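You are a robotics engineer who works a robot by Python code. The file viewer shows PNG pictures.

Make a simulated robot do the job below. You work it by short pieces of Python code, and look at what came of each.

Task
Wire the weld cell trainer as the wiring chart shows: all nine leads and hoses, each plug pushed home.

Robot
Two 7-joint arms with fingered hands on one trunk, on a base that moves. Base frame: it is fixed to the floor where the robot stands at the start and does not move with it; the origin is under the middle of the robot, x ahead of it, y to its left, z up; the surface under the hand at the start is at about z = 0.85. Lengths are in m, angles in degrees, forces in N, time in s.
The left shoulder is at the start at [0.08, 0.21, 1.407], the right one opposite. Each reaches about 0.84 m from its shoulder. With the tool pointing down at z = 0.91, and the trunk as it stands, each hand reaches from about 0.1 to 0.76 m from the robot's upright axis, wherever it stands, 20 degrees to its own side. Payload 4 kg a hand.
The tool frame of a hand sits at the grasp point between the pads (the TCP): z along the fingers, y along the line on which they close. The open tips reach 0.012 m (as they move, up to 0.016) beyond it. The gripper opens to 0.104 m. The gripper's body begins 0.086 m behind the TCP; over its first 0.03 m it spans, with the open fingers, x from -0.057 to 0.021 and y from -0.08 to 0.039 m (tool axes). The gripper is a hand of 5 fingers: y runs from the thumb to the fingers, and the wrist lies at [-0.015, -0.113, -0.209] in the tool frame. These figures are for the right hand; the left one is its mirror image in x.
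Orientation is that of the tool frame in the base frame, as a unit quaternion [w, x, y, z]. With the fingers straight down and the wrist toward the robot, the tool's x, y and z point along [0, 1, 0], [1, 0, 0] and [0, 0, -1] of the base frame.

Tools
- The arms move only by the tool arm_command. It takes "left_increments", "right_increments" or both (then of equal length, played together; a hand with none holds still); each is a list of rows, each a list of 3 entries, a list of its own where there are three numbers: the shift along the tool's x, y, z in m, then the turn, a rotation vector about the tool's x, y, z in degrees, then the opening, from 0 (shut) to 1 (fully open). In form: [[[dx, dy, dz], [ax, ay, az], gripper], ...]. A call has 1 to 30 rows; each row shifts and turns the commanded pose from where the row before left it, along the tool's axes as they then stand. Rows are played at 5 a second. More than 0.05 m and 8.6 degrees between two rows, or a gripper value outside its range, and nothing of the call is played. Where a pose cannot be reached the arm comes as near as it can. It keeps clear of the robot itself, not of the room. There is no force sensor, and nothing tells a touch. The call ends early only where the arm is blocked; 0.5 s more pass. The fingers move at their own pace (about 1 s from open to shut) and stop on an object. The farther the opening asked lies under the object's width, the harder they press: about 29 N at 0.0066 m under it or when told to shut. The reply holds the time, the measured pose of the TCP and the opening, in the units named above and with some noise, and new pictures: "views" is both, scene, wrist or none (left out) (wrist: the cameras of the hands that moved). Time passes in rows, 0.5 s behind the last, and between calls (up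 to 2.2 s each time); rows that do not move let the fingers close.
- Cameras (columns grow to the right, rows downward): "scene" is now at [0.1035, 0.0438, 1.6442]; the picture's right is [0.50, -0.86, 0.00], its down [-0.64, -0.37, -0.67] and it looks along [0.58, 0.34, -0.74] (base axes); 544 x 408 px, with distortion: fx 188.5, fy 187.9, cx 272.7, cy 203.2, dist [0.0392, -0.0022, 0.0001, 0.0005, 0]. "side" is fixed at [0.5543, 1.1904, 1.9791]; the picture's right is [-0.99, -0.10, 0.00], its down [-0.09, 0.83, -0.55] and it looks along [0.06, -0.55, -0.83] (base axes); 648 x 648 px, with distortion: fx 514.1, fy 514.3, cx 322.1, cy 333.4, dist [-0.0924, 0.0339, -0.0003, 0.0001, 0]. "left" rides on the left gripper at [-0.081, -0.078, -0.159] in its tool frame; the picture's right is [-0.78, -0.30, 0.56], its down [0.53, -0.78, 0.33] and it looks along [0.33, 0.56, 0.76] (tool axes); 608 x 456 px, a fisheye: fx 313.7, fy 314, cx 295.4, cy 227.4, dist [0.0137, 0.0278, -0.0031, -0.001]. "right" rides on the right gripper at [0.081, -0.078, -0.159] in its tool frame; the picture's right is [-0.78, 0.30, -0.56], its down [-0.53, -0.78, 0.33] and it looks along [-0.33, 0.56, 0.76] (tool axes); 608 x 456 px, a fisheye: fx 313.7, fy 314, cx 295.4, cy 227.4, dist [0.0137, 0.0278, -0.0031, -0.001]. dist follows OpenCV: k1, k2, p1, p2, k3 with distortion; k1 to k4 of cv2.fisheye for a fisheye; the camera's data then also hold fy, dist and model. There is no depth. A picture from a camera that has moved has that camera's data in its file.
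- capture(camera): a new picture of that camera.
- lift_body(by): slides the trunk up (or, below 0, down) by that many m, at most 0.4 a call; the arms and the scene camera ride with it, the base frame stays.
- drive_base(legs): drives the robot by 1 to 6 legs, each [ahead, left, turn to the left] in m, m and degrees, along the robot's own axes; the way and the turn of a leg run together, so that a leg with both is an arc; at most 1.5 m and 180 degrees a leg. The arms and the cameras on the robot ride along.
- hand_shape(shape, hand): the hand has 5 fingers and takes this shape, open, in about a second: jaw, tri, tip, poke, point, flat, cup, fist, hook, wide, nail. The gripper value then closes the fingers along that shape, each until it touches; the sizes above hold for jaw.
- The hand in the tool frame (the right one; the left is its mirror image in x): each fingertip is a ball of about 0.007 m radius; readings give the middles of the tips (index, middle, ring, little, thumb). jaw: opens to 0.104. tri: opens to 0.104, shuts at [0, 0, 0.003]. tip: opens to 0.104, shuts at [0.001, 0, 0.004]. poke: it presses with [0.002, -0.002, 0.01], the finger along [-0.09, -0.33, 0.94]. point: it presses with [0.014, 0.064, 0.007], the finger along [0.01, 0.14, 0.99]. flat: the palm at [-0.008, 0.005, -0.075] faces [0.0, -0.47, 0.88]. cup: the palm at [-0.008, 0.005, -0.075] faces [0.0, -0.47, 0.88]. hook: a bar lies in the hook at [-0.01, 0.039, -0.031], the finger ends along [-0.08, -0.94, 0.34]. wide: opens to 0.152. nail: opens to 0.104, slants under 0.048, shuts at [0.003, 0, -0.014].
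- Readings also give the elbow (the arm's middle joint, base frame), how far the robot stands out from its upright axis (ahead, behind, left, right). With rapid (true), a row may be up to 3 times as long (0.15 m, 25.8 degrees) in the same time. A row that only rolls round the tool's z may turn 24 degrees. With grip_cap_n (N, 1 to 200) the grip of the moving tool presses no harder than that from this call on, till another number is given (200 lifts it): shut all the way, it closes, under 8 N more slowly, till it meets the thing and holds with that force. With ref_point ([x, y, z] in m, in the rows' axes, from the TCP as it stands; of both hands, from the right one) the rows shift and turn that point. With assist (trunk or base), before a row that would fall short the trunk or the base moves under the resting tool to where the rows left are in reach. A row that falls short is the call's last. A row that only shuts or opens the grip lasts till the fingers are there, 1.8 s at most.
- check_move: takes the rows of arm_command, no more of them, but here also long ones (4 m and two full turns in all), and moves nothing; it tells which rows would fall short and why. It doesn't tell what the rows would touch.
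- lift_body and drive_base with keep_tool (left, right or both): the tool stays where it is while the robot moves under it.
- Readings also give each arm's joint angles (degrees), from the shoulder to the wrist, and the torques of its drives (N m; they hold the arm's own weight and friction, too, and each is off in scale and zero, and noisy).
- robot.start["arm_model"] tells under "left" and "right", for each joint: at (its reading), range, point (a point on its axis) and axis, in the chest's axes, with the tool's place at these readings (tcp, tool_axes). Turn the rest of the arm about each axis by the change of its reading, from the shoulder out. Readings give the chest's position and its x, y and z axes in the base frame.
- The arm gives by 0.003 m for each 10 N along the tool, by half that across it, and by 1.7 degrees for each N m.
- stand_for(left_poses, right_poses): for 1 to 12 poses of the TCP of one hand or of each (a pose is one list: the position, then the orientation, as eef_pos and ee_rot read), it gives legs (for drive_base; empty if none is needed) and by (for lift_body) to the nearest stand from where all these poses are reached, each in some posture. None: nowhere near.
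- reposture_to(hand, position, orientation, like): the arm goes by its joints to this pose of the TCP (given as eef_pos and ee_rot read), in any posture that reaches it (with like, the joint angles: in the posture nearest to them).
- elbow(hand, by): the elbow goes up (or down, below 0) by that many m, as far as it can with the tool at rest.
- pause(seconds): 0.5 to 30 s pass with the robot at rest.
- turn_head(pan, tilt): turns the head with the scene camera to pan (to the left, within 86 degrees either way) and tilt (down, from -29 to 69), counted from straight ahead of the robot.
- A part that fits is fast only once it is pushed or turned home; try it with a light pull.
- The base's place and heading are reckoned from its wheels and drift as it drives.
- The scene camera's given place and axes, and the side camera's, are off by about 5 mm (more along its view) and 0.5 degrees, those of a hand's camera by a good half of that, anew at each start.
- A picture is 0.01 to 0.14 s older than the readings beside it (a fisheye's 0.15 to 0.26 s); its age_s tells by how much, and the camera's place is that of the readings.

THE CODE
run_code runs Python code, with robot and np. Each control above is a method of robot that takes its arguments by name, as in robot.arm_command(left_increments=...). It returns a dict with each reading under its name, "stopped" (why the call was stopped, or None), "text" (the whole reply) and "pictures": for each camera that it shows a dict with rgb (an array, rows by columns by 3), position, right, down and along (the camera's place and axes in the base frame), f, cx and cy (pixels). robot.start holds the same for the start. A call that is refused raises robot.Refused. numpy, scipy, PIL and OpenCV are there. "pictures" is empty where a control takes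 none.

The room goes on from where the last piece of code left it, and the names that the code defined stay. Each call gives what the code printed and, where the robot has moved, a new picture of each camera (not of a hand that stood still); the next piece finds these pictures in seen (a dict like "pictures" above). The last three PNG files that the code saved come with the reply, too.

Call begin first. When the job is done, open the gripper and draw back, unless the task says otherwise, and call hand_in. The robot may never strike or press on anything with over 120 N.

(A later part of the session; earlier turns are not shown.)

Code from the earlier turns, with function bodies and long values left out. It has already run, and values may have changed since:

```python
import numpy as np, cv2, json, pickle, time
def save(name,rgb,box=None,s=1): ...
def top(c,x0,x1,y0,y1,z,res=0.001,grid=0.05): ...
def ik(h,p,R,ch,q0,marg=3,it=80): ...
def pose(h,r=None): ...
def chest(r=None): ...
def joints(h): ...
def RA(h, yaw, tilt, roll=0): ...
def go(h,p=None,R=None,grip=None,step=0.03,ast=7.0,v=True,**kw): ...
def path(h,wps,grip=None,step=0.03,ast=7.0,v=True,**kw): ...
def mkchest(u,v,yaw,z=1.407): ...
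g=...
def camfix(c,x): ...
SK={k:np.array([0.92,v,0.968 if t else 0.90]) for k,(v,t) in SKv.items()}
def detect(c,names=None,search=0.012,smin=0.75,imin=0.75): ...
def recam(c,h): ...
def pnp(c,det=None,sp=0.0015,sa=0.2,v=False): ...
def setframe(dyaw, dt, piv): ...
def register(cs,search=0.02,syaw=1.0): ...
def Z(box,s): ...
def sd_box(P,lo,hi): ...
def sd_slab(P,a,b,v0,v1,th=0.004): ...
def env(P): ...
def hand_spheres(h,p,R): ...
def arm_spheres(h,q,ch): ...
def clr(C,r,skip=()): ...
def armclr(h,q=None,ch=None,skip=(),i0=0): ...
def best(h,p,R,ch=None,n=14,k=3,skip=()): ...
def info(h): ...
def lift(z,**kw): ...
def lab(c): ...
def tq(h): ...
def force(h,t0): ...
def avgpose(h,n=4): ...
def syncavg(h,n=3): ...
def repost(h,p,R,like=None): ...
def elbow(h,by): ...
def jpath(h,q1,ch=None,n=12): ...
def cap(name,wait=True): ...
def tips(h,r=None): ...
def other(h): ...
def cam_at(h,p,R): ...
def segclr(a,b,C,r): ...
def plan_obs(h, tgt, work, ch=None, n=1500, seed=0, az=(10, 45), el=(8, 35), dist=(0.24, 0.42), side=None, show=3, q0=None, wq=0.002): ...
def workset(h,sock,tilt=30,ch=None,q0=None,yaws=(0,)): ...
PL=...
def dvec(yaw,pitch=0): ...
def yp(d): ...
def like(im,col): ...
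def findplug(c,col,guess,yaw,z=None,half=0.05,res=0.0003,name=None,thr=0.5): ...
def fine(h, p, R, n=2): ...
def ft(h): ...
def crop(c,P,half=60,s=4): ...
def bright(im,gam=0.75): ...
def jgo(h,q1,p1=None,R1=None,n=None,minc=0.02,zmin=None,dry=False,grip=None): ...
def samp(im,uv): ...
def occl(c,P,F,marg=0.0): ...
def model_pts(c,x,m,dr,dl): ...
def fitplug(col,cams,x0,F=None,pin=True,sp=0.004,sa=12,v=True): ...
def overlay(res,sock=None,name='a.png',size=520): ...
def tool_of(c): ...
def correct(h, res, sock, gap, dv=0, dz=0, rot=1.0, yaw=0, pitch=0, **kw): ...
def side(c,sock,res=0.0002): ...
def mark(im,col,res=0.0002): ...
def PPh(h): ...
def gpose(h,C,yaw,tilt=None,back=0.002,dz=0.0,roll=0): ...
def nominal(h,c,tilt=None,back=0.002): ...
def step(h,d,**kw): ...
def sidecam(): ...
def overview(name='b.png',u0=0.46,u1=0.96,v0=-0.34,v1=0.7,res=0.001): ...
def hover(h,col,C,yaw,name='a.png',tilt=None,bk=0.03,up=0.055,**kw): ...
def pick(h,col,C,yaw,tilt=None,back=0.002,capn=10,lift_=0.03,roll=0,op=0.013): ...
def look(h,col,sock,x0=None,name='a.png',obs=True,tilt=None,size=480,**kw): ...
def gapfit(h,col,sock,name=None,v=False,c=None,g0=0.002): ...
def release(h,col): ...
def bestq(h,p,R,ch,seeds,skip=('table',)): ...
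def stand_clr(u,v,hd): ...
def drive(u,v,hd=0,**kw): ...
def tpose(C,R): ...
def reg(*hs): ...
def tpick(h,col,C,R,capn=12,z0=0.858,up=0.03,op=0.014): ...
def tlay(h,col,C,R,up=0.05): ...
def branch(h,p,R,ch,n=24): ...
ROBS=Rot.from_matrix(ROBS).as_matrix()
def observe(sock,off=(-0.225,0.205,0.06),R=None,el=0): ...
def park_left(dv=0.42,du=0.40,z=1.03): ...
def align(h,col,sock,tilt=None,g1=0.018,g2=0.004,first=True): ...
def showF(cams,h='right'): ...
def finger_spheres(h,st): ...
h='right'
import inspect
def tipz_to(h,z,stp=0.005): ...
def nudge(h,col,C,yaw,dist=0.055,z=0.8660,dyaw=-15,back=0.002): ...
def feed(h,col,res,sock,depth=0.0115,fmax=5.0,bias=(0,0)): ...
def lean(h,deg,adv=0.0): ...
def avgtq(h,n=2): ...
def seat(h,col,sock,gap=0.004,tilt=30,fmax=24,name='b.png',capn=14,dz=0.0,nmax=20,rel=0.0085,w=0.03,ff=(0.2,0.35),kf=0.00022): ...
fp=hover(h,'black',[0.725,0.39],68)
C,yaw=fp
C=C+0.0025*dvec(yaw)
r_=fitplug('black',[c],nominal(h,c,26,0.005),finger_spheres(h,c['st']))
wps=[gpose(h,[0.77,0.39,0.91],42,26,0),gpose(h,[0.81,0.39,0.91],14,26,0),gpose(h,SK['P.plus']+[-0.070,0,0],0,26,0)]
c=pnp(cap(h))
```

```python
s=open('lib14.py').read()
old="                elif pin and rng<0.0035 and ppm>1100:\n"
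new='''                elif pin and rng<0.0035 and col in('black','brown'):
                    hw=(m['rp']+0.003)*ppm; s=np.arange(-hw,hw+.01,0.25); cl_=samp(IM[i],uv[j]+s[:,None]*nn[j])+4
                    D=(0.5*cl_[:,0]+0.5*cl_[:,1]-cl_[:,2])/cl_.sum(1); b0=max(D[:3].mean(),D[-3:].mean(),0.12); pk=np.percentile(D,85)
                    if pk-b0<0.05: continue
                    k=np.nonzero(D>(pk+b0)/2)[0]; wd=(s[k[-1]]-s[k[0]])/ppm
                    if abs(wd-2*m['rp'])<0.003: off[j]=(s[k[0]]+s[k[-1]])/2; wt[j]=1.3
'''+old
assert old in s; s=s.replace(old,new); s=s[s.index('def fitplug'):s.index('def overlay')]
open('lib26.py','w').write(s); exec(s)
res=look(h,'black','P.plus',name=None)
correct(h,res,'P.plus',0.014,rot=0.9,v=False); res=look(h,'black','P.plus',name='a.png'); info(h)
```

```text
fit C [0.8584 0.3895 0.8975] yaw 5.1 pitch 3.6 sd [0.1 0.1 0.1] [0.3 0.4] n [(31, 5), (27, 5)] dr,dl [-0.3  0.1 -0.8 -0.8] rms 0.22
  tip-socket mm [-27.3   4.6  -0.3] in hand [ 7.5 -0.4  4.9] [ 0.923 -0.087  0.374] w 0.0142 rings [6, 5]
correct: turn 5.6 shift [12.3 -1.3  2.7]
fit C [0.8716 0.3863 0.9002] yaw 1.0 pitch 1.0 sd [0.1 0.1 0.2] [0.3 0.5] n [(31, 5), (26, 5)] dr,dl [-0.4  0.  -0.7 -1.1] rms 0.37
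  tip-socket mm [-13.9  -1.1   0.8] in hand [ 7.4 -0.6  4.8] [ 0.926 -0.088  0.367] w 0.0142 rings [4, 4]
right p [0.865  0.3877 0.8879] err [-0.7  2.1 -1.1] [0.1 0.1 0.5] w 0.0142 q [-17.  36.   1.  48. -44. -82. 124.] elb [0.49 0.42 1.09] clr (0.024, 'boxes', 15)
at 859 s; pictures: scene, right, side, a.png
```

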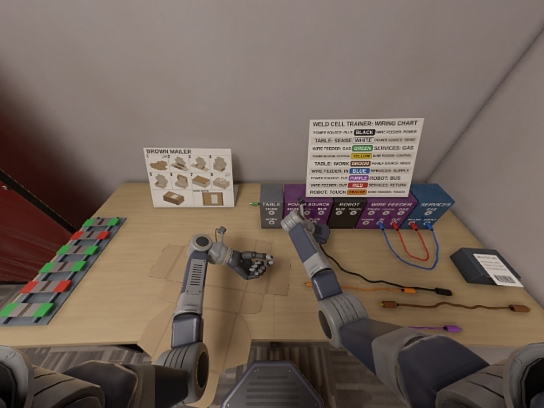

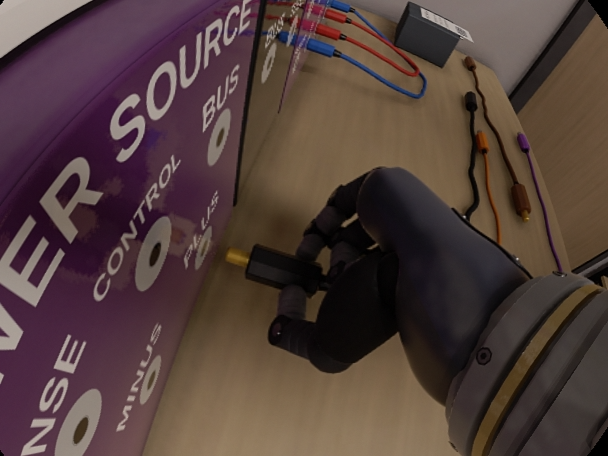

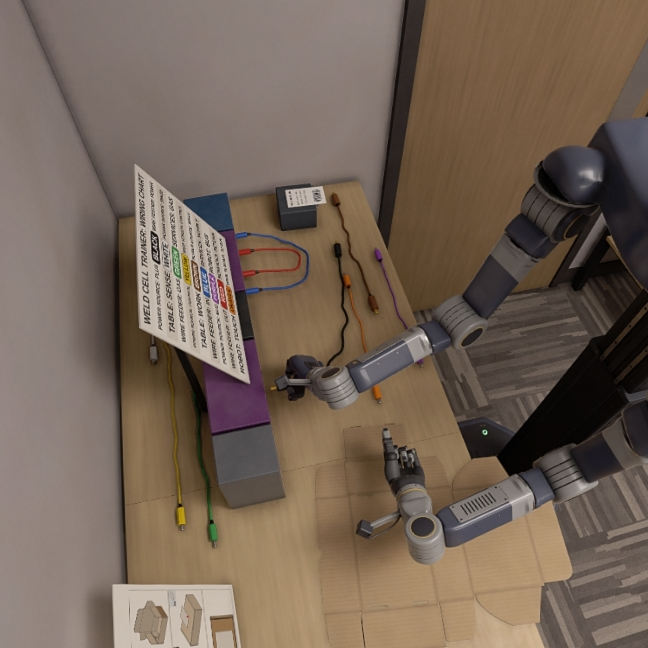

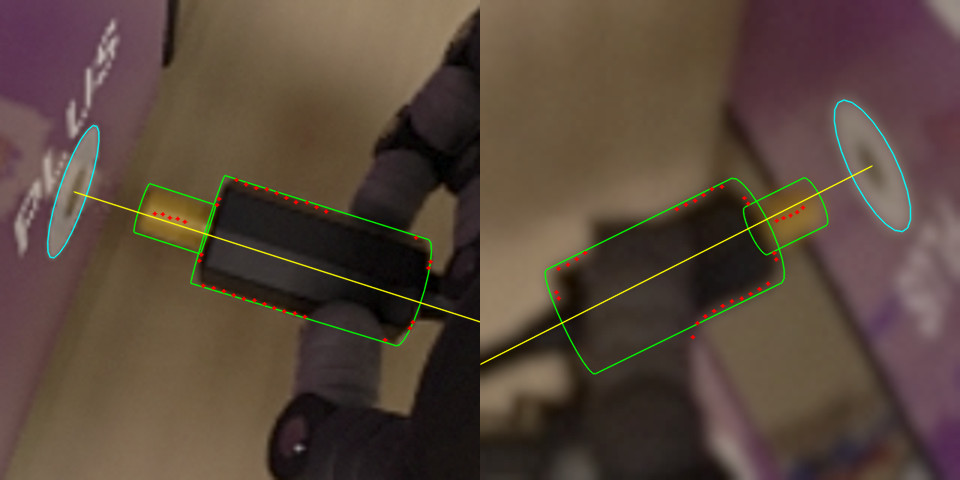

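```python
src='''
def feed(h,col,res,sock,depth=0.0115,fmax=6.0,bias=(0,0),ff=(0.2,0.35)):
    S=SK[sock]+[0,bias[0],bias[1]]; pm,Rm=avgpose(h,4)
    tl=(res['tip']-pm)@Rm; out=[]
    def err(n):
        p,R=avgpose(h,n) if n else pose(h); return S-(p+R@tl)
    fm=lambda e,F=0:out.append(tuple(round(float(-x)*1000,1) for x in e)+(round(float(F),1),))
    e=S-res['tip']
    if e[0]>0.008: step(h,[e[0]-0.0065,e[1],e[2]],step=0.002,check=False); e=err(3); fm(e)
    for i in range(5):
        adv=np.clip(e[0]-0.002,0.0003,0.002); step(h,[adv,0.7*e[1],0.7*e[2]],check=False); e=err(3); fm(e)
        if e[0]<0.003 and np.linalg.norm(e[1:])<0.0007: break
    step(h,[0.001,0.5*e[1],0.5*e[2]],check=False); t0=avgtq(h,2); F=np.zeros(3); e0=e[0]
    for i in range(14):
        k=1.0 if F[0]>2.0 else 0.0
        step(h,[0.0018,0.0018*ff[0]*k,0.0018*ff[1]*k],check=False); e=err(0); F=force(h,t0); fm(e,F[0])
        if -e[0]>depth or F[0]>(fmax if -e[0]>0.003 else 3.8): break
    print('feed',out,ft(h)[0]); return -e[0]
def release(h,col):
    p,R=avgpose(h,2); d=p-g.cmd[h][0]; step(h,[min(0,d[0]),0.5*d[1],0.5*d[2]],check=False)
    go(h,grip=(2*PL[col]['r']+0.012)/0.104,v=False); step(h,[-0.012,0,0.014]); step(h,[-0.022,0,0.012])
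'''
open('lib27.py','w').write(src); exec(src)
d=feed(h,'black',res,'P.plus')
res2=look(h,'black','P.plus',name='b.png',pin=False); info(h)
```

```text
feed [(-6.0, -0.4, -0.4, 0.0), (-3.7, -0.2, 1.2, 0.0), (-2.0, 0.4, -0.6, 0.0), (-2.0, 0.4, -0.6, 0.0), (-2.3, -1.0, -0.1, 0.0), (-1.2, 1.4, 1.7, 0.0), (1.1, 1.1, 0.1, 0.5), (2.3, 0.3, -0.7, -0.2), (5.6, -0.4, -0.0, 1.8), (4.2, -0.3, 0.3, 3.6), (7.1, -0.7, 0.3, 3.6), (7.5, -0.1, 1.8, 2.8), (10.0, 0.1, 2.0, 4.5), (10.4, 0.5, 1.5, 6.0)] 0.0132
fit C [0.8956 0.3881 0.9006] yaw 1.5 pitch 0.1 sd [0.2 0.1 0.2] [0.6 0.8] n [(31, 0), (23, 0)] dr,dl [-0.5  1.  -0.7 -2.2] rms 0.62
  tip-socket mm [10.   1.   0.6] in hand [ 6.9 -0.   5.1] [ 0.92  -0.099  0.379] w 0.0132 rings [1, 4]
right p [0.8892 0.3897 0.8889] err [-4.   1.7 -1.2] [0.  0.2 0.4] w 0.0132 q [-17.  43.   1.  38. -44. -79. 126.] elb [0.52 0.43 1.11] clr (0.013, 'boxes', 15)
at 880 s; pictures: scene, right, side, b.png
```

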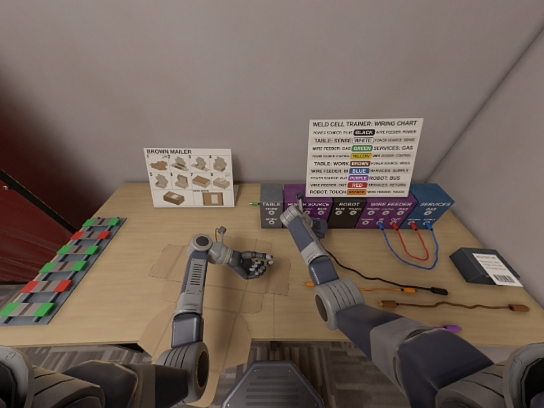

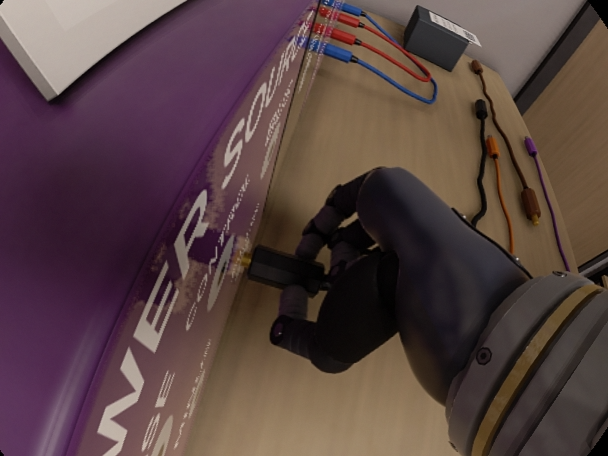

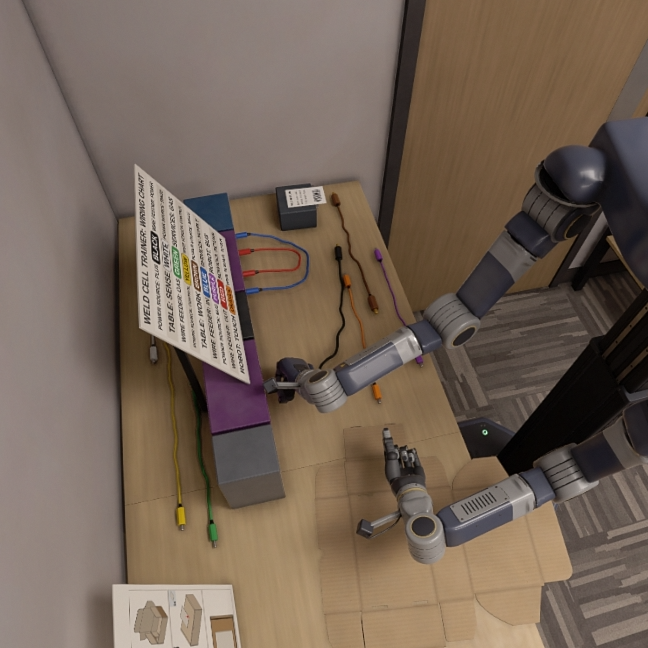

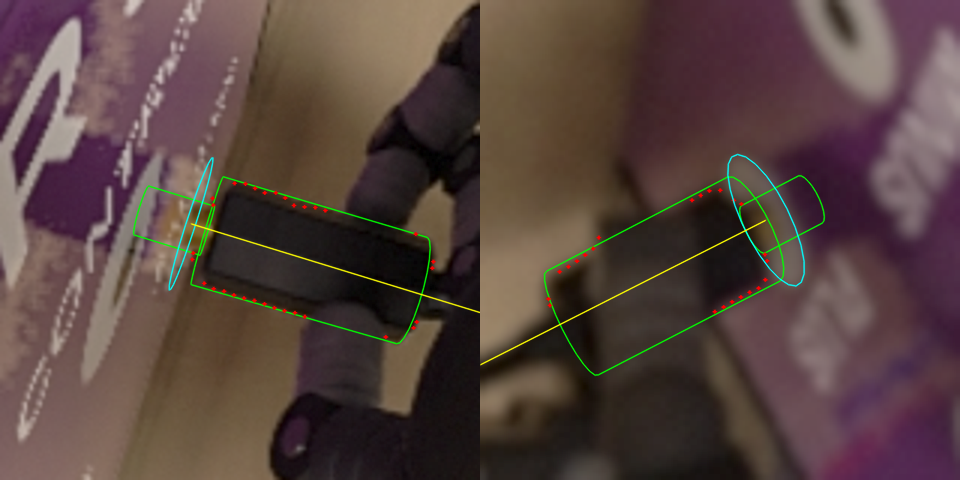

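```python
release(h,'black')
gp,_=gapfit(h,'black','P.plus','a.png',v=True,g0=0.004); print(gp)
if 2<gp<8: seat(h,'black','P.plus',gap=gp/1000,w=0.05)
```

```text
fit C [0.893  0.3877 0.9   ] yaw 0.3 pitch 0.1 sd [0.2 0.2 0.4] [0.7 1.5] n [(46, 0)] dr,dl [-0.4 -0.3] rms 0.21
6.0
dp [ 4.2 -2.   0.4] cmd [12.   1.   1.5] F [9.3 1.3 4.7] gap 6.1
dp [ 3.9 -2.5 -0.9] cmd [14.   1.1  1.2] F [11.6  1.7  6. ] gap 6.1
dp [ 4.1 -2.8 -1.2] cmd [16.   1.2  0.6] F [12.8  2.2  7.2] gap 6.1
dp [ 4.1 -1.9 -1.8] cmd [18.   1.1 -0.3] F [14.6  3.4  8.3] gap 6.0
dp [ 5.7 -2.8 -3. ] cmd [20.   0.7 -1.4] F [16.9  2.6  8.4] gap 5.9
dp [ 6.2 -3.5 -3.7] cmd [22.   0.6 -2.5] F [19.5  2.2  7.4] gap 5.7
dp [ 5.8 -3.9 -4.1] cmd [24.   0.5 -3.5] F [22.7  2.8  7.8] gap 5.8
dp [ 6.  -4.1 -4.6] cmd [26.   0.3 -4.5] F [25.6  2.7  8.3] gap 5.7 w 0.0053 0.0079
gap pushed 5.9 after 5.2
at 912 s; pictures: scene, right, side, a.png, b.png
```

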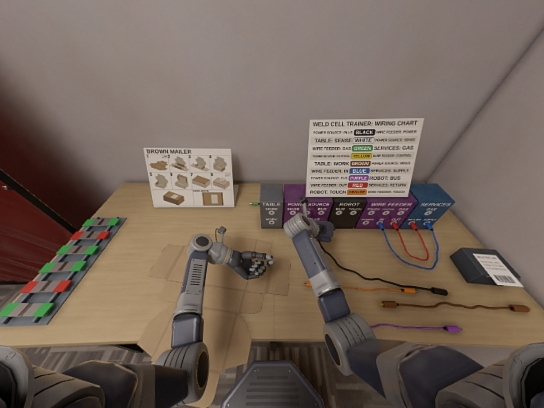

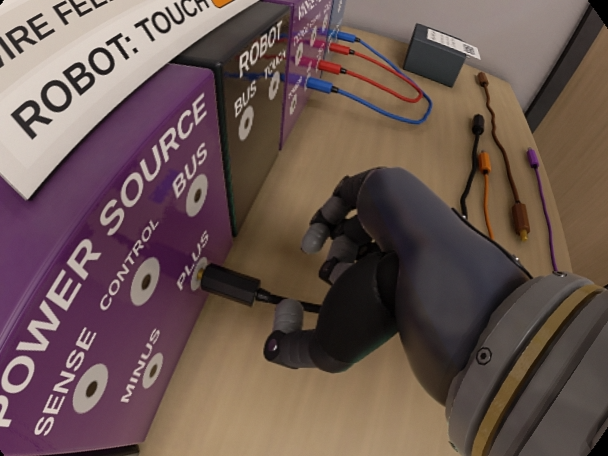

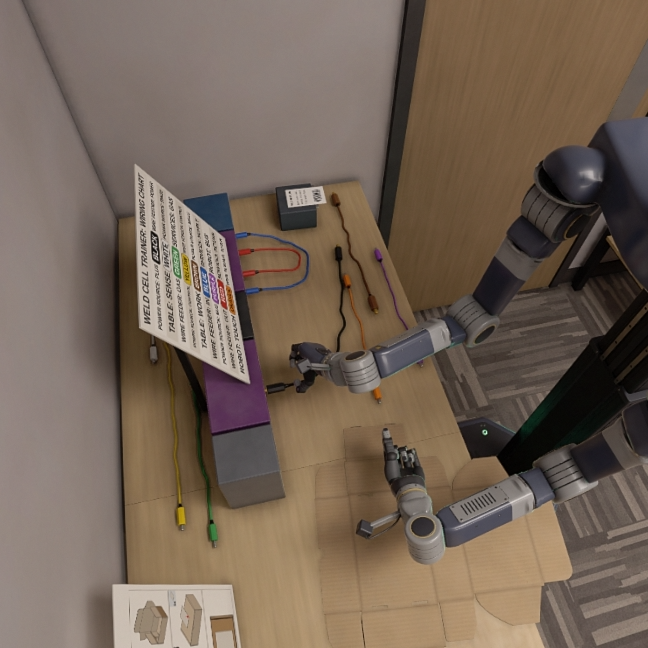

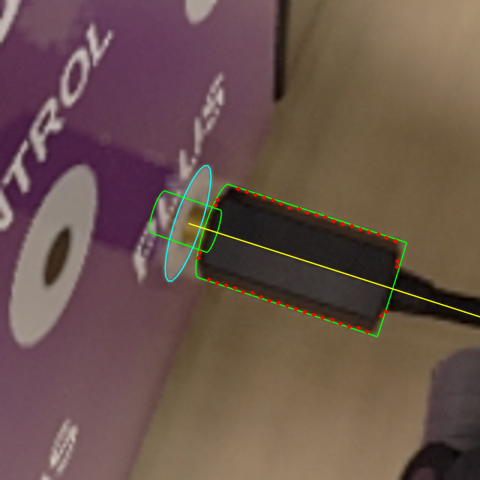

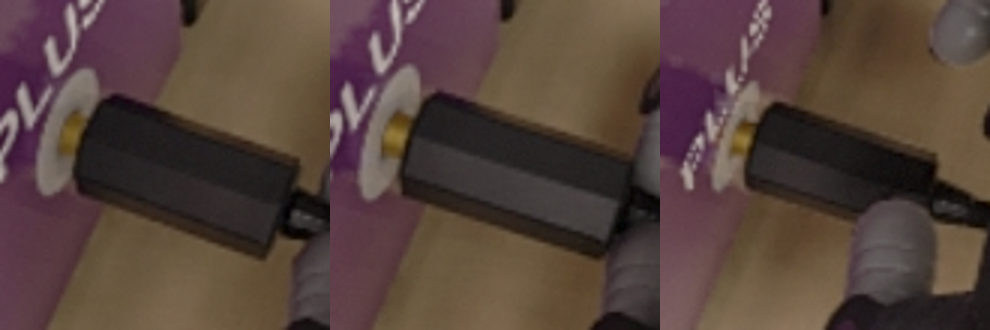

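```python
src='''
def sit(h,col,sock,g0=0.005,name='a.png',pin=False):
    cs=[pnp(cap(h)),pnp(cap(other(h),False))]; m=PL[col]
    r=fitplug(col,cs,np.r_[SK[sock]-[m['L']/2+g0,0,0],0,1],finger_spheres(h,cs[0]['st']),pin=pin,sa=5)
    fr=r['C']+r['d']*m['L']/2-SK[sock]; tl=r['C']-r['d']*m['L']/2-SK[sock]; print('  front',(fr*1000).round(1),'tail',(tl*1000).round(1))
    if name: overlay(r,sock,name,480)
    return r
'''
open('lib28.py','w').write(src); exec(src)
r_=sit(h,'black','P.plus')
```

```text
fit C [0.8945 0.387  0.8985] yaw 1.5 pitch 2.8 sd [0.1 0.1 0.1] [0.3 0.4] n [(46, 0), (44, 0)] dr,dl [-0.2 -1.  -0.6 -0.7] rms 0.2
  front [-4.5 -0.4 -0.4] tail [-46.5  -1.5  -2.5]
at 912 s; pictures: scene, side, a.png
```

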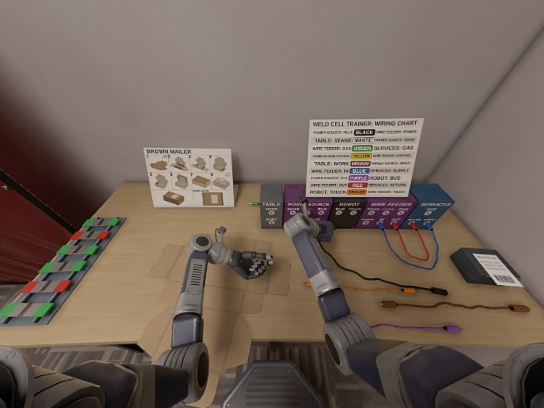

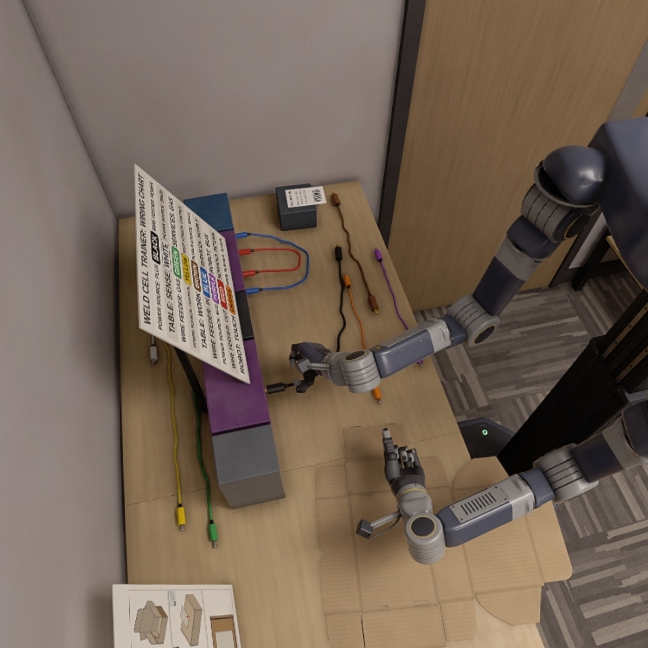

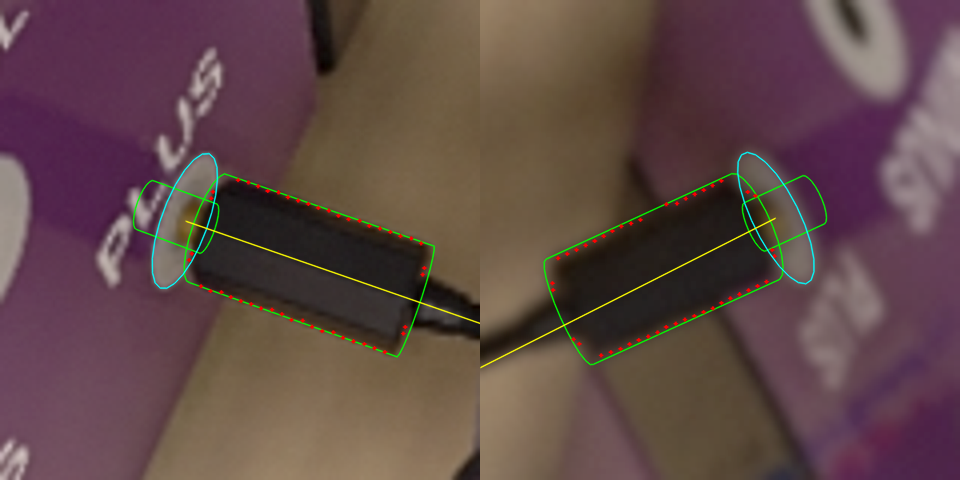

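```python
for k in('black','brown'): PL[k].update(L=0.040,r=0.0108,Lp=0.015,rp=0.005)
src='''
def seat(h,col,sock,gap=0.0045,tilt=30,fmax=24,f1=12,name='b.png',capn=14,rel=0.0085,w=0.03,ff=(0.15,0.32),sag=(0,-0.0015)):
    m=PL[col]; S=SK[sock]; P=S+[-(m['L']+gap+rel),sag[0],sag[1]]-g.off*0.7; op=(2*m['r']+0.010)/0.104
    go(h,grip=op,v=False)
    fine(h,*gpose(h,P+[-0.004,0,0.018],0,tilt,0)); go(h,*gpose(h,P,0,tilt,0),step=0.006,v=False)
    go(h,grip=w,grip_cap_n=capn,v=False); step(h,[0,-sag[0],-sag[1]],check=False); t0=avgtq(h,3)
    p0=pose(h)[0]; c0=g.cmd[h][0].copy(); out=[]; w0=ft(h)[0]; ims=[]
    c=pnp(cap(h)); ims.append(bright(crop(c,S-[0.026,0,0],60,3)[0])); st=dict(gl=gap*1000,F=np.zeros(3),du=0)
    def meas(tag,force_=False):
        F=force(h,t0); dp=pose(h)[0]-p0
        if F[0]>6.5 or dp[0]>gap or force_:
            st['gl'],_=gapfit(h,col,sock,g0=max(0.0005,min(st['gl']/1000,gap)-0.001)); F=(F+force(h,t0))/2; dp=(dp+pose(h)[0]-p0)/2
        st['F']=F; st['du']=dp[0]; out.append('%s dp %s cmd %s F %s gap %.1f'%(tag,(dp*1000).round(1),((g.cmd[h][0]-c0)*1000).round(1),F.round(1),st['gl']))
    def pushto(f):
        for i in range(16):
            if st['F'][0]>f or st['du']>gap+0.014: break
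            k=1.0 if st['F'][0]>2.5 else 0.3
            step(h,[0.002,0.002*ff[0]*k,0.002*ff[1]*k],check=False,tol=0.04); meas('push')
            if st['gl']<1.5 and st['F'][0]>11: break
    f=f1
    while True:
        pushto(f)
        if st['gl']<1.5 or st['du']>gap+0.014: break
        cc,R=g.cmd[h]
        for rad in (0.0018,0.0038):
            wps=[(cc+rad*np.array([0,0.8*np.sin(a),np.cos(a)]),R) for a in np.linspace(0,2*np.pi,9)]
            path(h,wps+[(cc,R)],step=0.0015,v=False,check=False,tol=0.04); meas('wig',True)
            if st['gl']<1.5: break
        if st['gl']<1.5: pushto(11); break
        f=max(f,st['F'][0])+3
        if f>fmax: break
    if st['gl']<1.5: step(h,[0.002,0,0.0005],check=False,tol=0.04); meas('end',True)
    print('\\n'.join(out[-g.nout:]),'w',w0,ft(h)[0]); gp,res=gapfit(h,col,sock,g0=max(0.0005,st['gl']/1000)); ims.append(bright(crop(res['cams'][0],S-[0.026,0,0],60,3)[0]))
    go(h,c0+[st['du']+0.001,0,0],check=False,tol=0.04,step=0.004,v=False)
    go(h,grip=op,v=False); step(h,[-0.003,0,0.025]); step(h,[0.004,0,0.010]); syncavg(h,2)
    gp2,res=gapfit(h,col,sock,g0=max(0.0005,gp/1000)); ims.append(bright(crop(res['cams'][0],S-[0.026,0,0],60,3)[0])); print('gap pushed',gp,'after',gp2)
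    step(h,[-0.022,0,0.017]); save(name,np.hstack(ims)); return gp2
'''
open('lib29.py','w').write(src); exec(src); g.nout=20
seat(h,'black','P.plus',gap=0.0055,w=0.05,sag=(-0.001,-0.0025))
```

```text
push dp [ 1.5 -0.2  0. ] cmd [2.  0.1 0.2] F [1.2 0.7 1.3] gap 5.5
push dp [ 3.1 -0.4  1. ] cmd [4.  0.2 0.4] F [ 3.6 -0.3  1. ] gap 5.5
push dp [ 3.2 -0.5  1. ] cmd [6.  0.5 1. ] F [5.2 0.3 2.3] gap 5.5
push dp [ 3.9 -1.1  0.6] cmd [8.  0.8 1.7] F [7.2 0.6 3.8] gap 5.3
push dp [ 3.2 -1.7 -0.4] cmd [10.   1.1  2.3] F [8.7 1.3 6.5] gap 4.5
push dp [ 7.9 -0.6  1.8] cmd [12.   1.4  2.9] F [5.8 2.1 6.1] gap 0.2
push dp [ 8.1 -0.9  1.7] cmd [14.   1.7  3.6] F [7.5 2.3 6.7] gap 0.2
push dp [ 8.2 -1.2  1.5] cmd [16.   2.   4.2] F [10.7  1.9  8.2] gap 0.2
push dp [ 8.2 -1.   1.6] cmd [18.   2.3  4.9] F [13.   2.3 10.3] gap 0.3
end dp [ 8.3 -1.   1.5] cmd [20.   2.3  5.4] F [14.6  2.8 13.5] gap 0.1 w 0.0043 0.0054
gap pushed 0.1 after 1.2
at 935 s; pictures: scene, right, side, b.png
```

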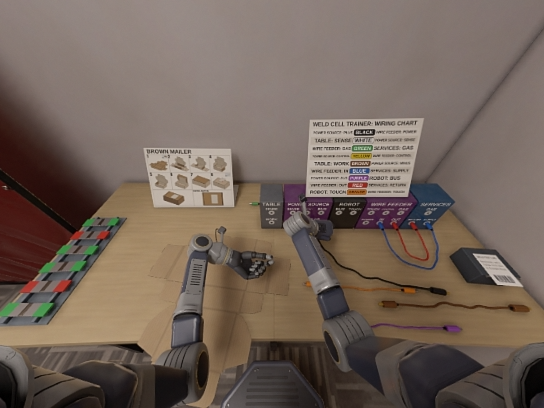

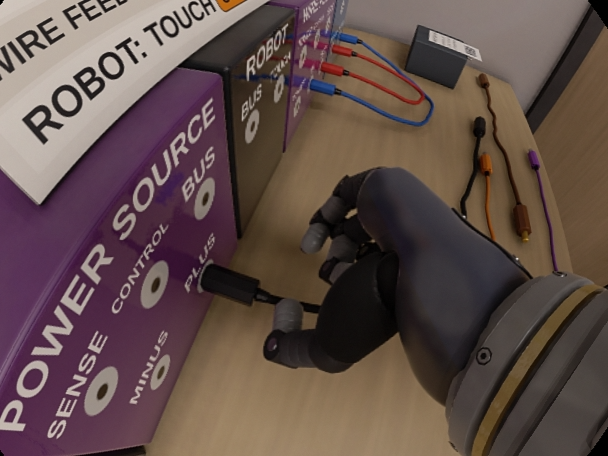

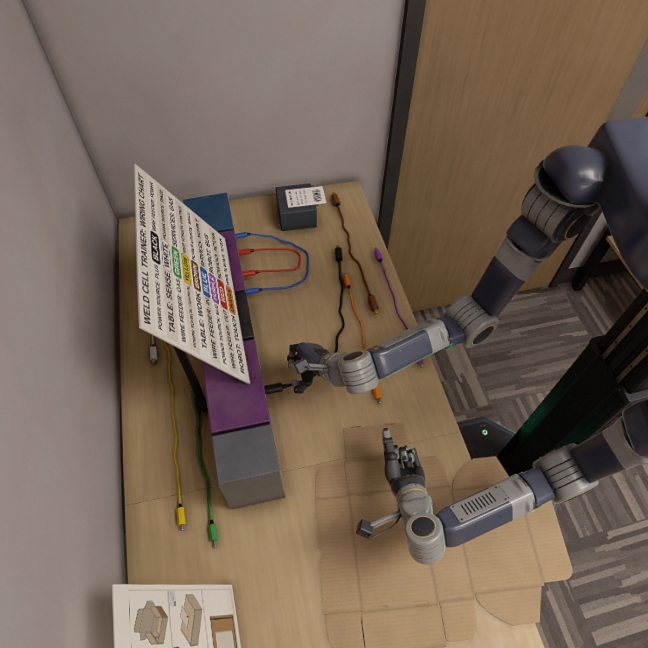

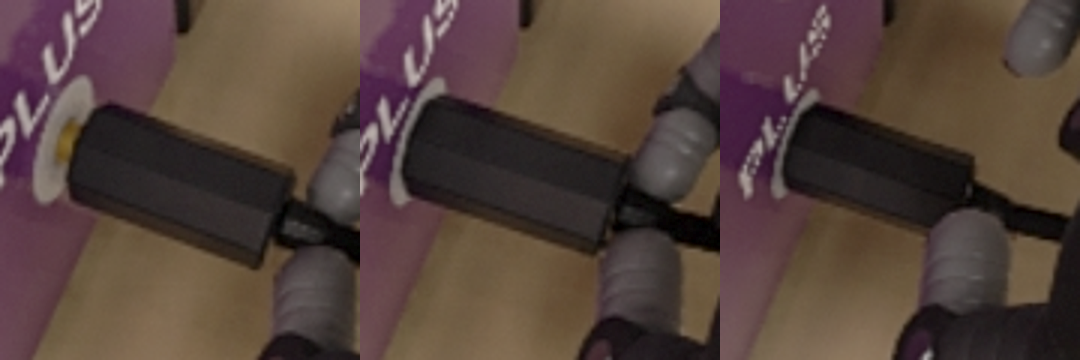

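```python
s=open('lib29.py').read().replace("k=1.0 if st['F'][0]>2.5 else 0.3","k=1.0 if (st['F'][0]>2.5 and st['gl']>=1.5) else 0.2").replace("st['F'][0]>11: break","st['F'][0]>9.5: break").replace("pushto(11)","pushto(9.5)").replace("[0.002,0,0.0005]","[0.002,0,0]")
open('lib29.py','w').write(s); exec(s); g.nout=6
r_=sit(h,'black','P.plus',g0=0.0005)
go(h,g.cmd[h][0]+[-0.05,0,0.06],v=False); park_left(); c=overview('b.png')
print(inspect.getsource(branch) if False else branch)
```

```text
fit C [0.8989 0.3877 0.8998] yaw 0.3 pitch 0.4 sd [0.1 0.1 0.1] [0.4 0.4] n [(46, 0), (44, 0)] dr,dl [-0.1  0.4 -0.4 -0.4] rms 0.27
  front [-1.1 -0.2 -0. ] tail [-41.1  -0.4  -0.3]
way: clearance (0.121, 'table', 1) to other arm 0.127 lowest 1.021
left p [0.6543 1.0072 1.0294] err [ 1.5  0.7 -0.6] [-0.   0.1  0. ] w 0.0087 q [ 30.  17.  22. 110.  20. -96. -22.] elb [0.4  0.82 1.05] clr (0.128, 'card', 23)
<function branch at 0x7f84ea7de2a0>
at 942 s; pictures: scene, right, left, side, a.png, b.png
```

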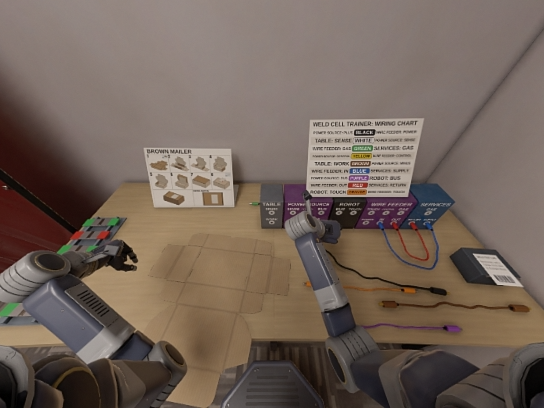

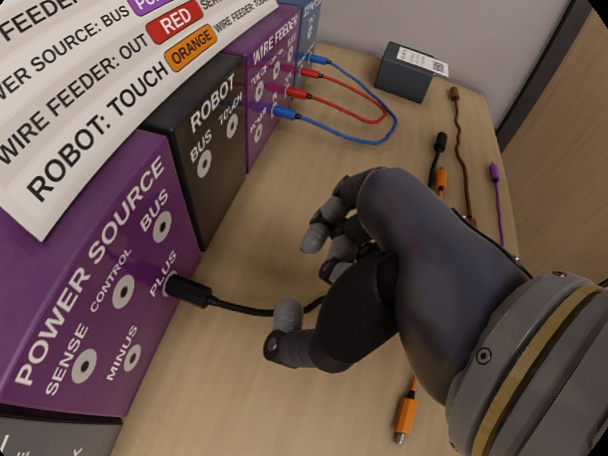

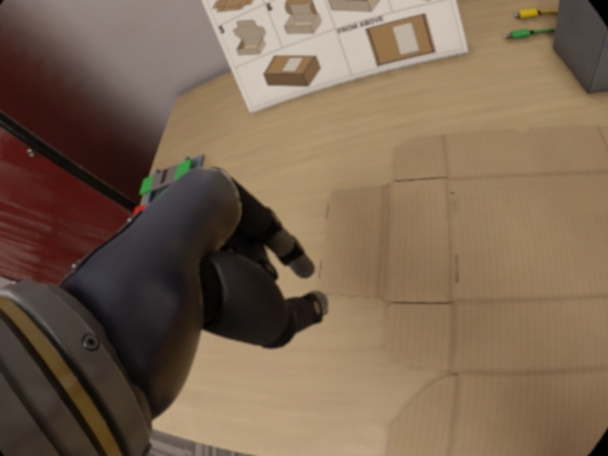

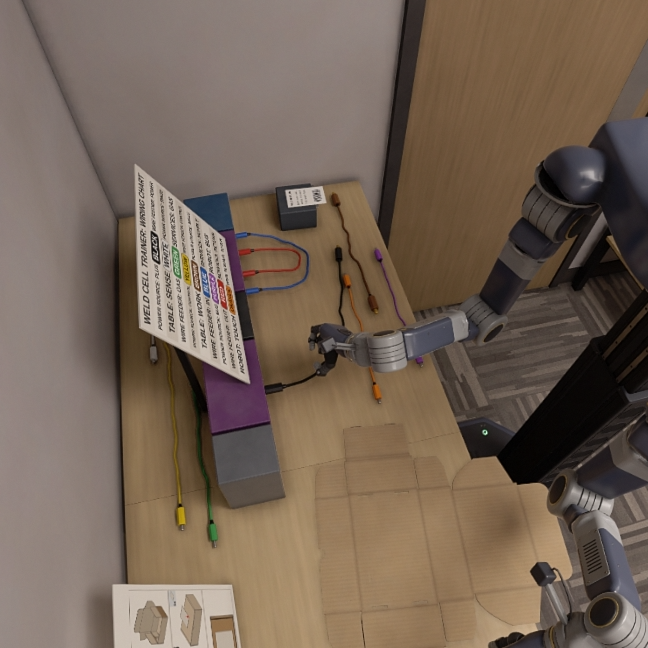

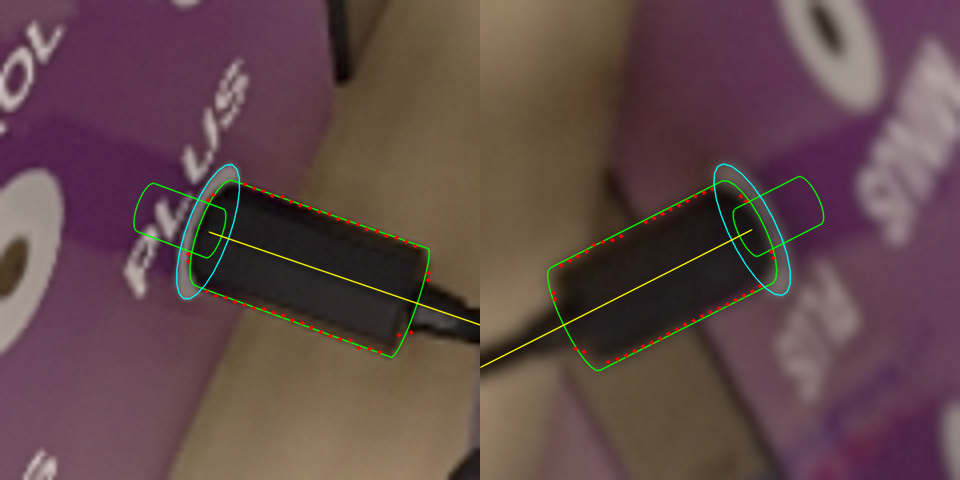

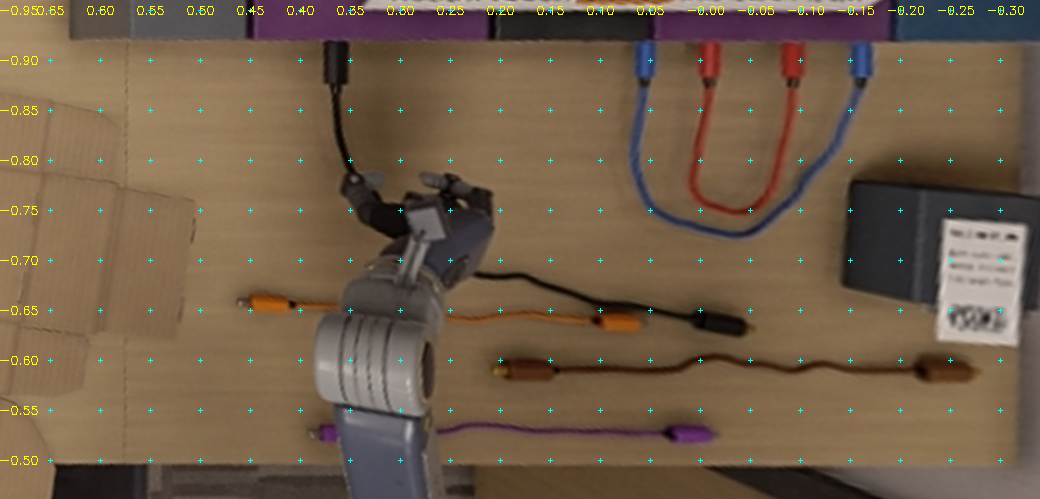

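```python
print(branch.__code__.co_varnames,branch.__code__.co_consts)
p,R=gpose(h,[0.637,-0.02,0.86],-100,26,0.005)
for (bu,bv,hd) in [(0.25,0.30,0),(0.25,0.40,0),(0.25,0.35,20),(0.25,0.42,20),(0.25,0.25,0)]:
    for z in (1.30,1.34):
        print(bu,bv,hd,z,branch(h,p,R,mkchest(bu,bv,hd,z)))
```

```text
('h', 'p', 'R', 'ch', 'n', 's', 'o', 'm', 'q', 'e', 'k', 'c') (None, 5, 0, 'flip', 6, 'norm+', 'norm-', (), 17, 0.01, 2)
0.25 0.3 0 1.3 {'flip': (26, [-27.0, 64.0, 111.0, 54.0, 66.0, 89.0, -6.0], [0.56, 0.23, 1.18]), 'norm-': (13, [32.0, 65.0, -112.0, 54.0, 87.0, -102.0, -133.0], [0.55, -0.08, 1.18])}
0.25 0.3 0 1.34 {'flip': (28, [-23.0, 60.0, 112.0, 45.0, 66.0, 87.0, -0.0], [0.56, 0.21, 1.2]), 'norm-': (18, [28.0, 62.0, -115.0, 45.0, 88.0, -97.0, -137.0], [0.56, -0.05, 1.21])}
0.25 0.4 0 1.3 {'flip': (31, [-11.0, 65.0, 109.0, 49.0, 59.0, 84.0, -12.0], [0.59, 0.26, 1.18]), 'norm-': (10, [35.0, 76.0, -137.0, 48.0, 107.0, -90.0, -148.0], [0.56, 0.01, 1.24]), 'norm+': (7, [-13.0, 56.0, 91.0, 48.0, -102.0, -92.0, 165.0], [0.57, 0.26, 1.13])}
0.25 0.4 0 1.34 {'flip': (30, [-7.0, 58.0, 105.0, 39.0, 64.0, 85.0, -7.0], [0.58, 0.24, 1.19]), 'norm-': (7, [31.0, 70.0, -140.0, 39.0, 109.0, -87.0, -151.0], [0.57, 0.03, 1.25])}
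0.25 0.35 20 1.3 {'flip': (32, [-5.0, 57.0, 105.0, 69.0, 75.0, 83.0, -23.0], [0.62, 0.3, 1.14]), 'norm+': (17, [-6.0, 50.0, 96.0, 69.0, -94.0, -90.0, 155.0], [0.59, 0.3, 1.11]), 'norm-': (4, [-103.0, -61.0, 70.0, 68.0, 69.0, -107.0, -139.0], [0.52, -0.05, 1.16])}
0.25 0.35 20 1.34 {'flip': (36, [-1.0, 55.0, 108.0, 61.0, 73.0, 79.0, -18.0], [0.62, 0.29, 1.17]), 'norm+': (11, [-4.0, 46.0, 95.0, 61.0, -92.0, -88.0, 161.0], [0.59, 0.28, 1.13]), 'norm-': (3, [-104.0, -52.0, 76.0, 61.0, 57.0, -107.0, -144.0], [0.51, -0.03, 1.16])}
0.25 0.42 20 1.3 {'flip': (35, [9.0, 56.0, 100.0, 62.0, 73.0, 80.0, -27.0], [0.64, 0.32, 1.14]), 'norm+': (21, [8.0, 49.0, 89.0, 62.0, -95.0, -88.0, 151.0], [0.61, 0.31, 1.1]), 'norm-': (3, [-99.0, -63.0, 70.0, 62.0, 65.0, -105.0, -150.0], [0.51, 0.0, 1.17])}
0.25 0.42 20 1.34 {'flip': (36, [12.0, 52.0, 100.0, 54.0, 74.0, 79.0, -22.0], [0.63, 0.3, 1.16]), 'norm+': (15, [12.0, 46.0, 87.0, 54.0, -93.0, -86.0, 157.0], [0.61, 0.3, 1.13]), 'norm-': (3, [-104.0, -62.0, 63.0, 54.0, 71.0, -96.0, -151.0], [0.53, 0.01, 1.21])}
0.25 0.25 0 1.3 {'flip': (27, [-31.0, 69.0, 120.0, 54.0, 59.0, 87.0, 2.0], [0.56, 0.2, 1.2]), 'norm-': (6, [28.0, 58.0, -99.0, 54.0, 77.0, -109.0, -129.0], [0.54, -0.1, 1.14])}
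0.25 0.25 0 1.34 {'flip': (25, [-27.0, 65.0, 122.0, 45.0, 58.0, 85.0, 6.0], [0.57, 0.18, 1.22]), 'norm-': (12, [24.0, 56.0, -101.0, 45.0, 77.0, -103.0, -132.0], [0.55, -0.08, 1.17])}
at 942 s; pictures: none, as the robot has not moved
```

```python
go(h,[0.72,0.33,1.04],RA(h,0,20),v=False)
drive(0.25,0.42,20); lift(1.30); reg()
ph,Rh=gpose(h,[0.637,-0.02,0.858],-100,26,0.03,0.07)
q,e=ik(h,ph,Rh,chest(),[8,49,89,62,-95,-88,151]); print(q.round(0),e); info(h)
jgo(h,q,ph,Rh,zmin=0.97,dry=True)
pi,Ri=gpose(h,SK['W.power']+[-0.02,0,0],0,22,0); print(ik(h,pi,Ri,chest(),joints(h)))
print(ik('left',SK['W.power']+[-0.225,0.205,0.07],ROBS,chest(),[-45,22,50,62,51,-90,85],marg=5))
```

```text
base [ 0.2515  0.4165 20.2913] (0.037, 'leg') []
chest [0.2489 0.4191 1.3006] []
register n [9] shift mm [-3.2 -6.7  0. ] yaw -0.69 rms 0.08
register n [8] shift mm [-0.  0.  0.] yaw -0.01 rms 0.08
base [ 0.2503  0.4181 19.4871]
[  1.  54.  87.  73. -97. -94. 145.] 5.280545571326901e-06
right p [0.7713 0.3391 1.001 ] err [ 1.1 -0.2 -0.8] [-0.  0.  0.] w 0.0318 q [ -15.   17.    2.  107.  -44. -108.   90.] elb [0.45 0.29 1.01] clr (0.099, 'table', 23)
way: clearance (0.043, 'table', 29) to other arm 0.27 lowest 0.914
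(array([  7.4959,  28.2079,  16.2952,  68.1629, -45.0577, -75.0129,  97.9033]), 0.00016063789984159882)
(array([-45.3183,  38.3044,  40.5011,  49.0362,  42.9309, -96.1421,  86.57  ]), 6.635496733717557e-05)
at 948 s; pictures: scene, right, left, side
```

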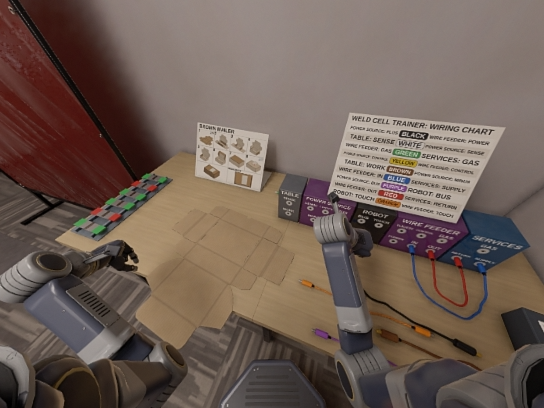

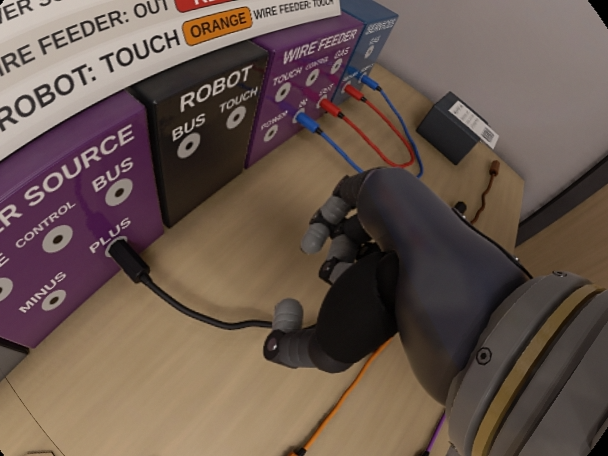

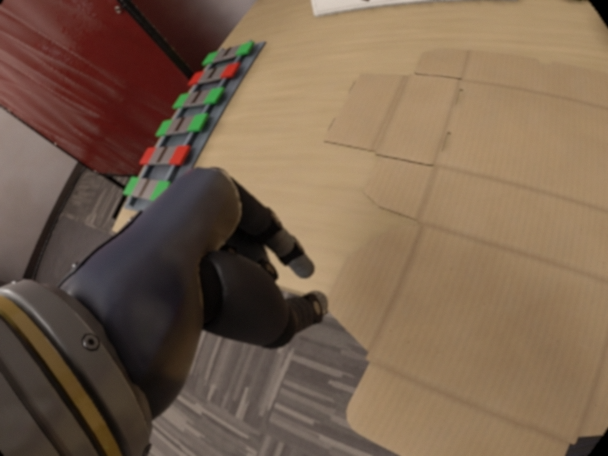

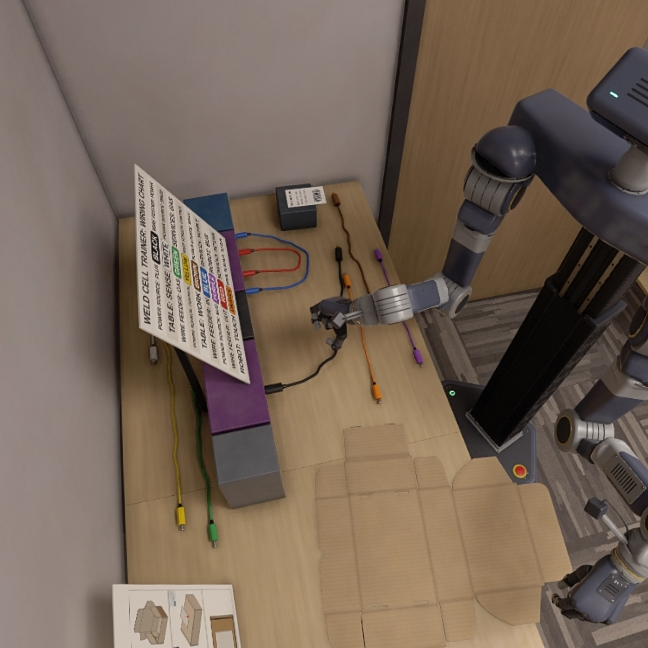

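```python
jgo(h,q,ph,Rh,zmin=0.97)
fp=hover(h,'black',[0.637,-0.02],-100,tilt=26)
c=pnp(cap(h)); save('b.png',top(c,0.53,0.76,-0.14,0.12,0.856,0.0005))
```

```text
way: clearance (0.043, 'table', 29) to other arm 0.27 lowest 0.914
right p [0.6414 0.0062 0.9121] err [ 0.8 -0.2 -2.2] [ 0.1  0.3 -0.1] w 0.0318 q [   3.   45.   73.   73.  -84. -104.  144.] elb [0.59 0.32 1.08] clr (0.091, 'boxes', 14)
right p [0.6413 0.007  0.8967] err [ 0.6  0.6 -2.6] [ 0.1  0.1 -0.1] w 0.0337 q [   3.   44.   74.   72.  -83. -103.  146.] elb [0.58 0.32 1.08] clr (0.088, 'boxes', 14)
black at [ 0.6432 -0.0171  0.8601] yaw -102.6 len 45.9 wid 33.6
at 954 s; pictures: scene, right, side, a.png, b.png
```

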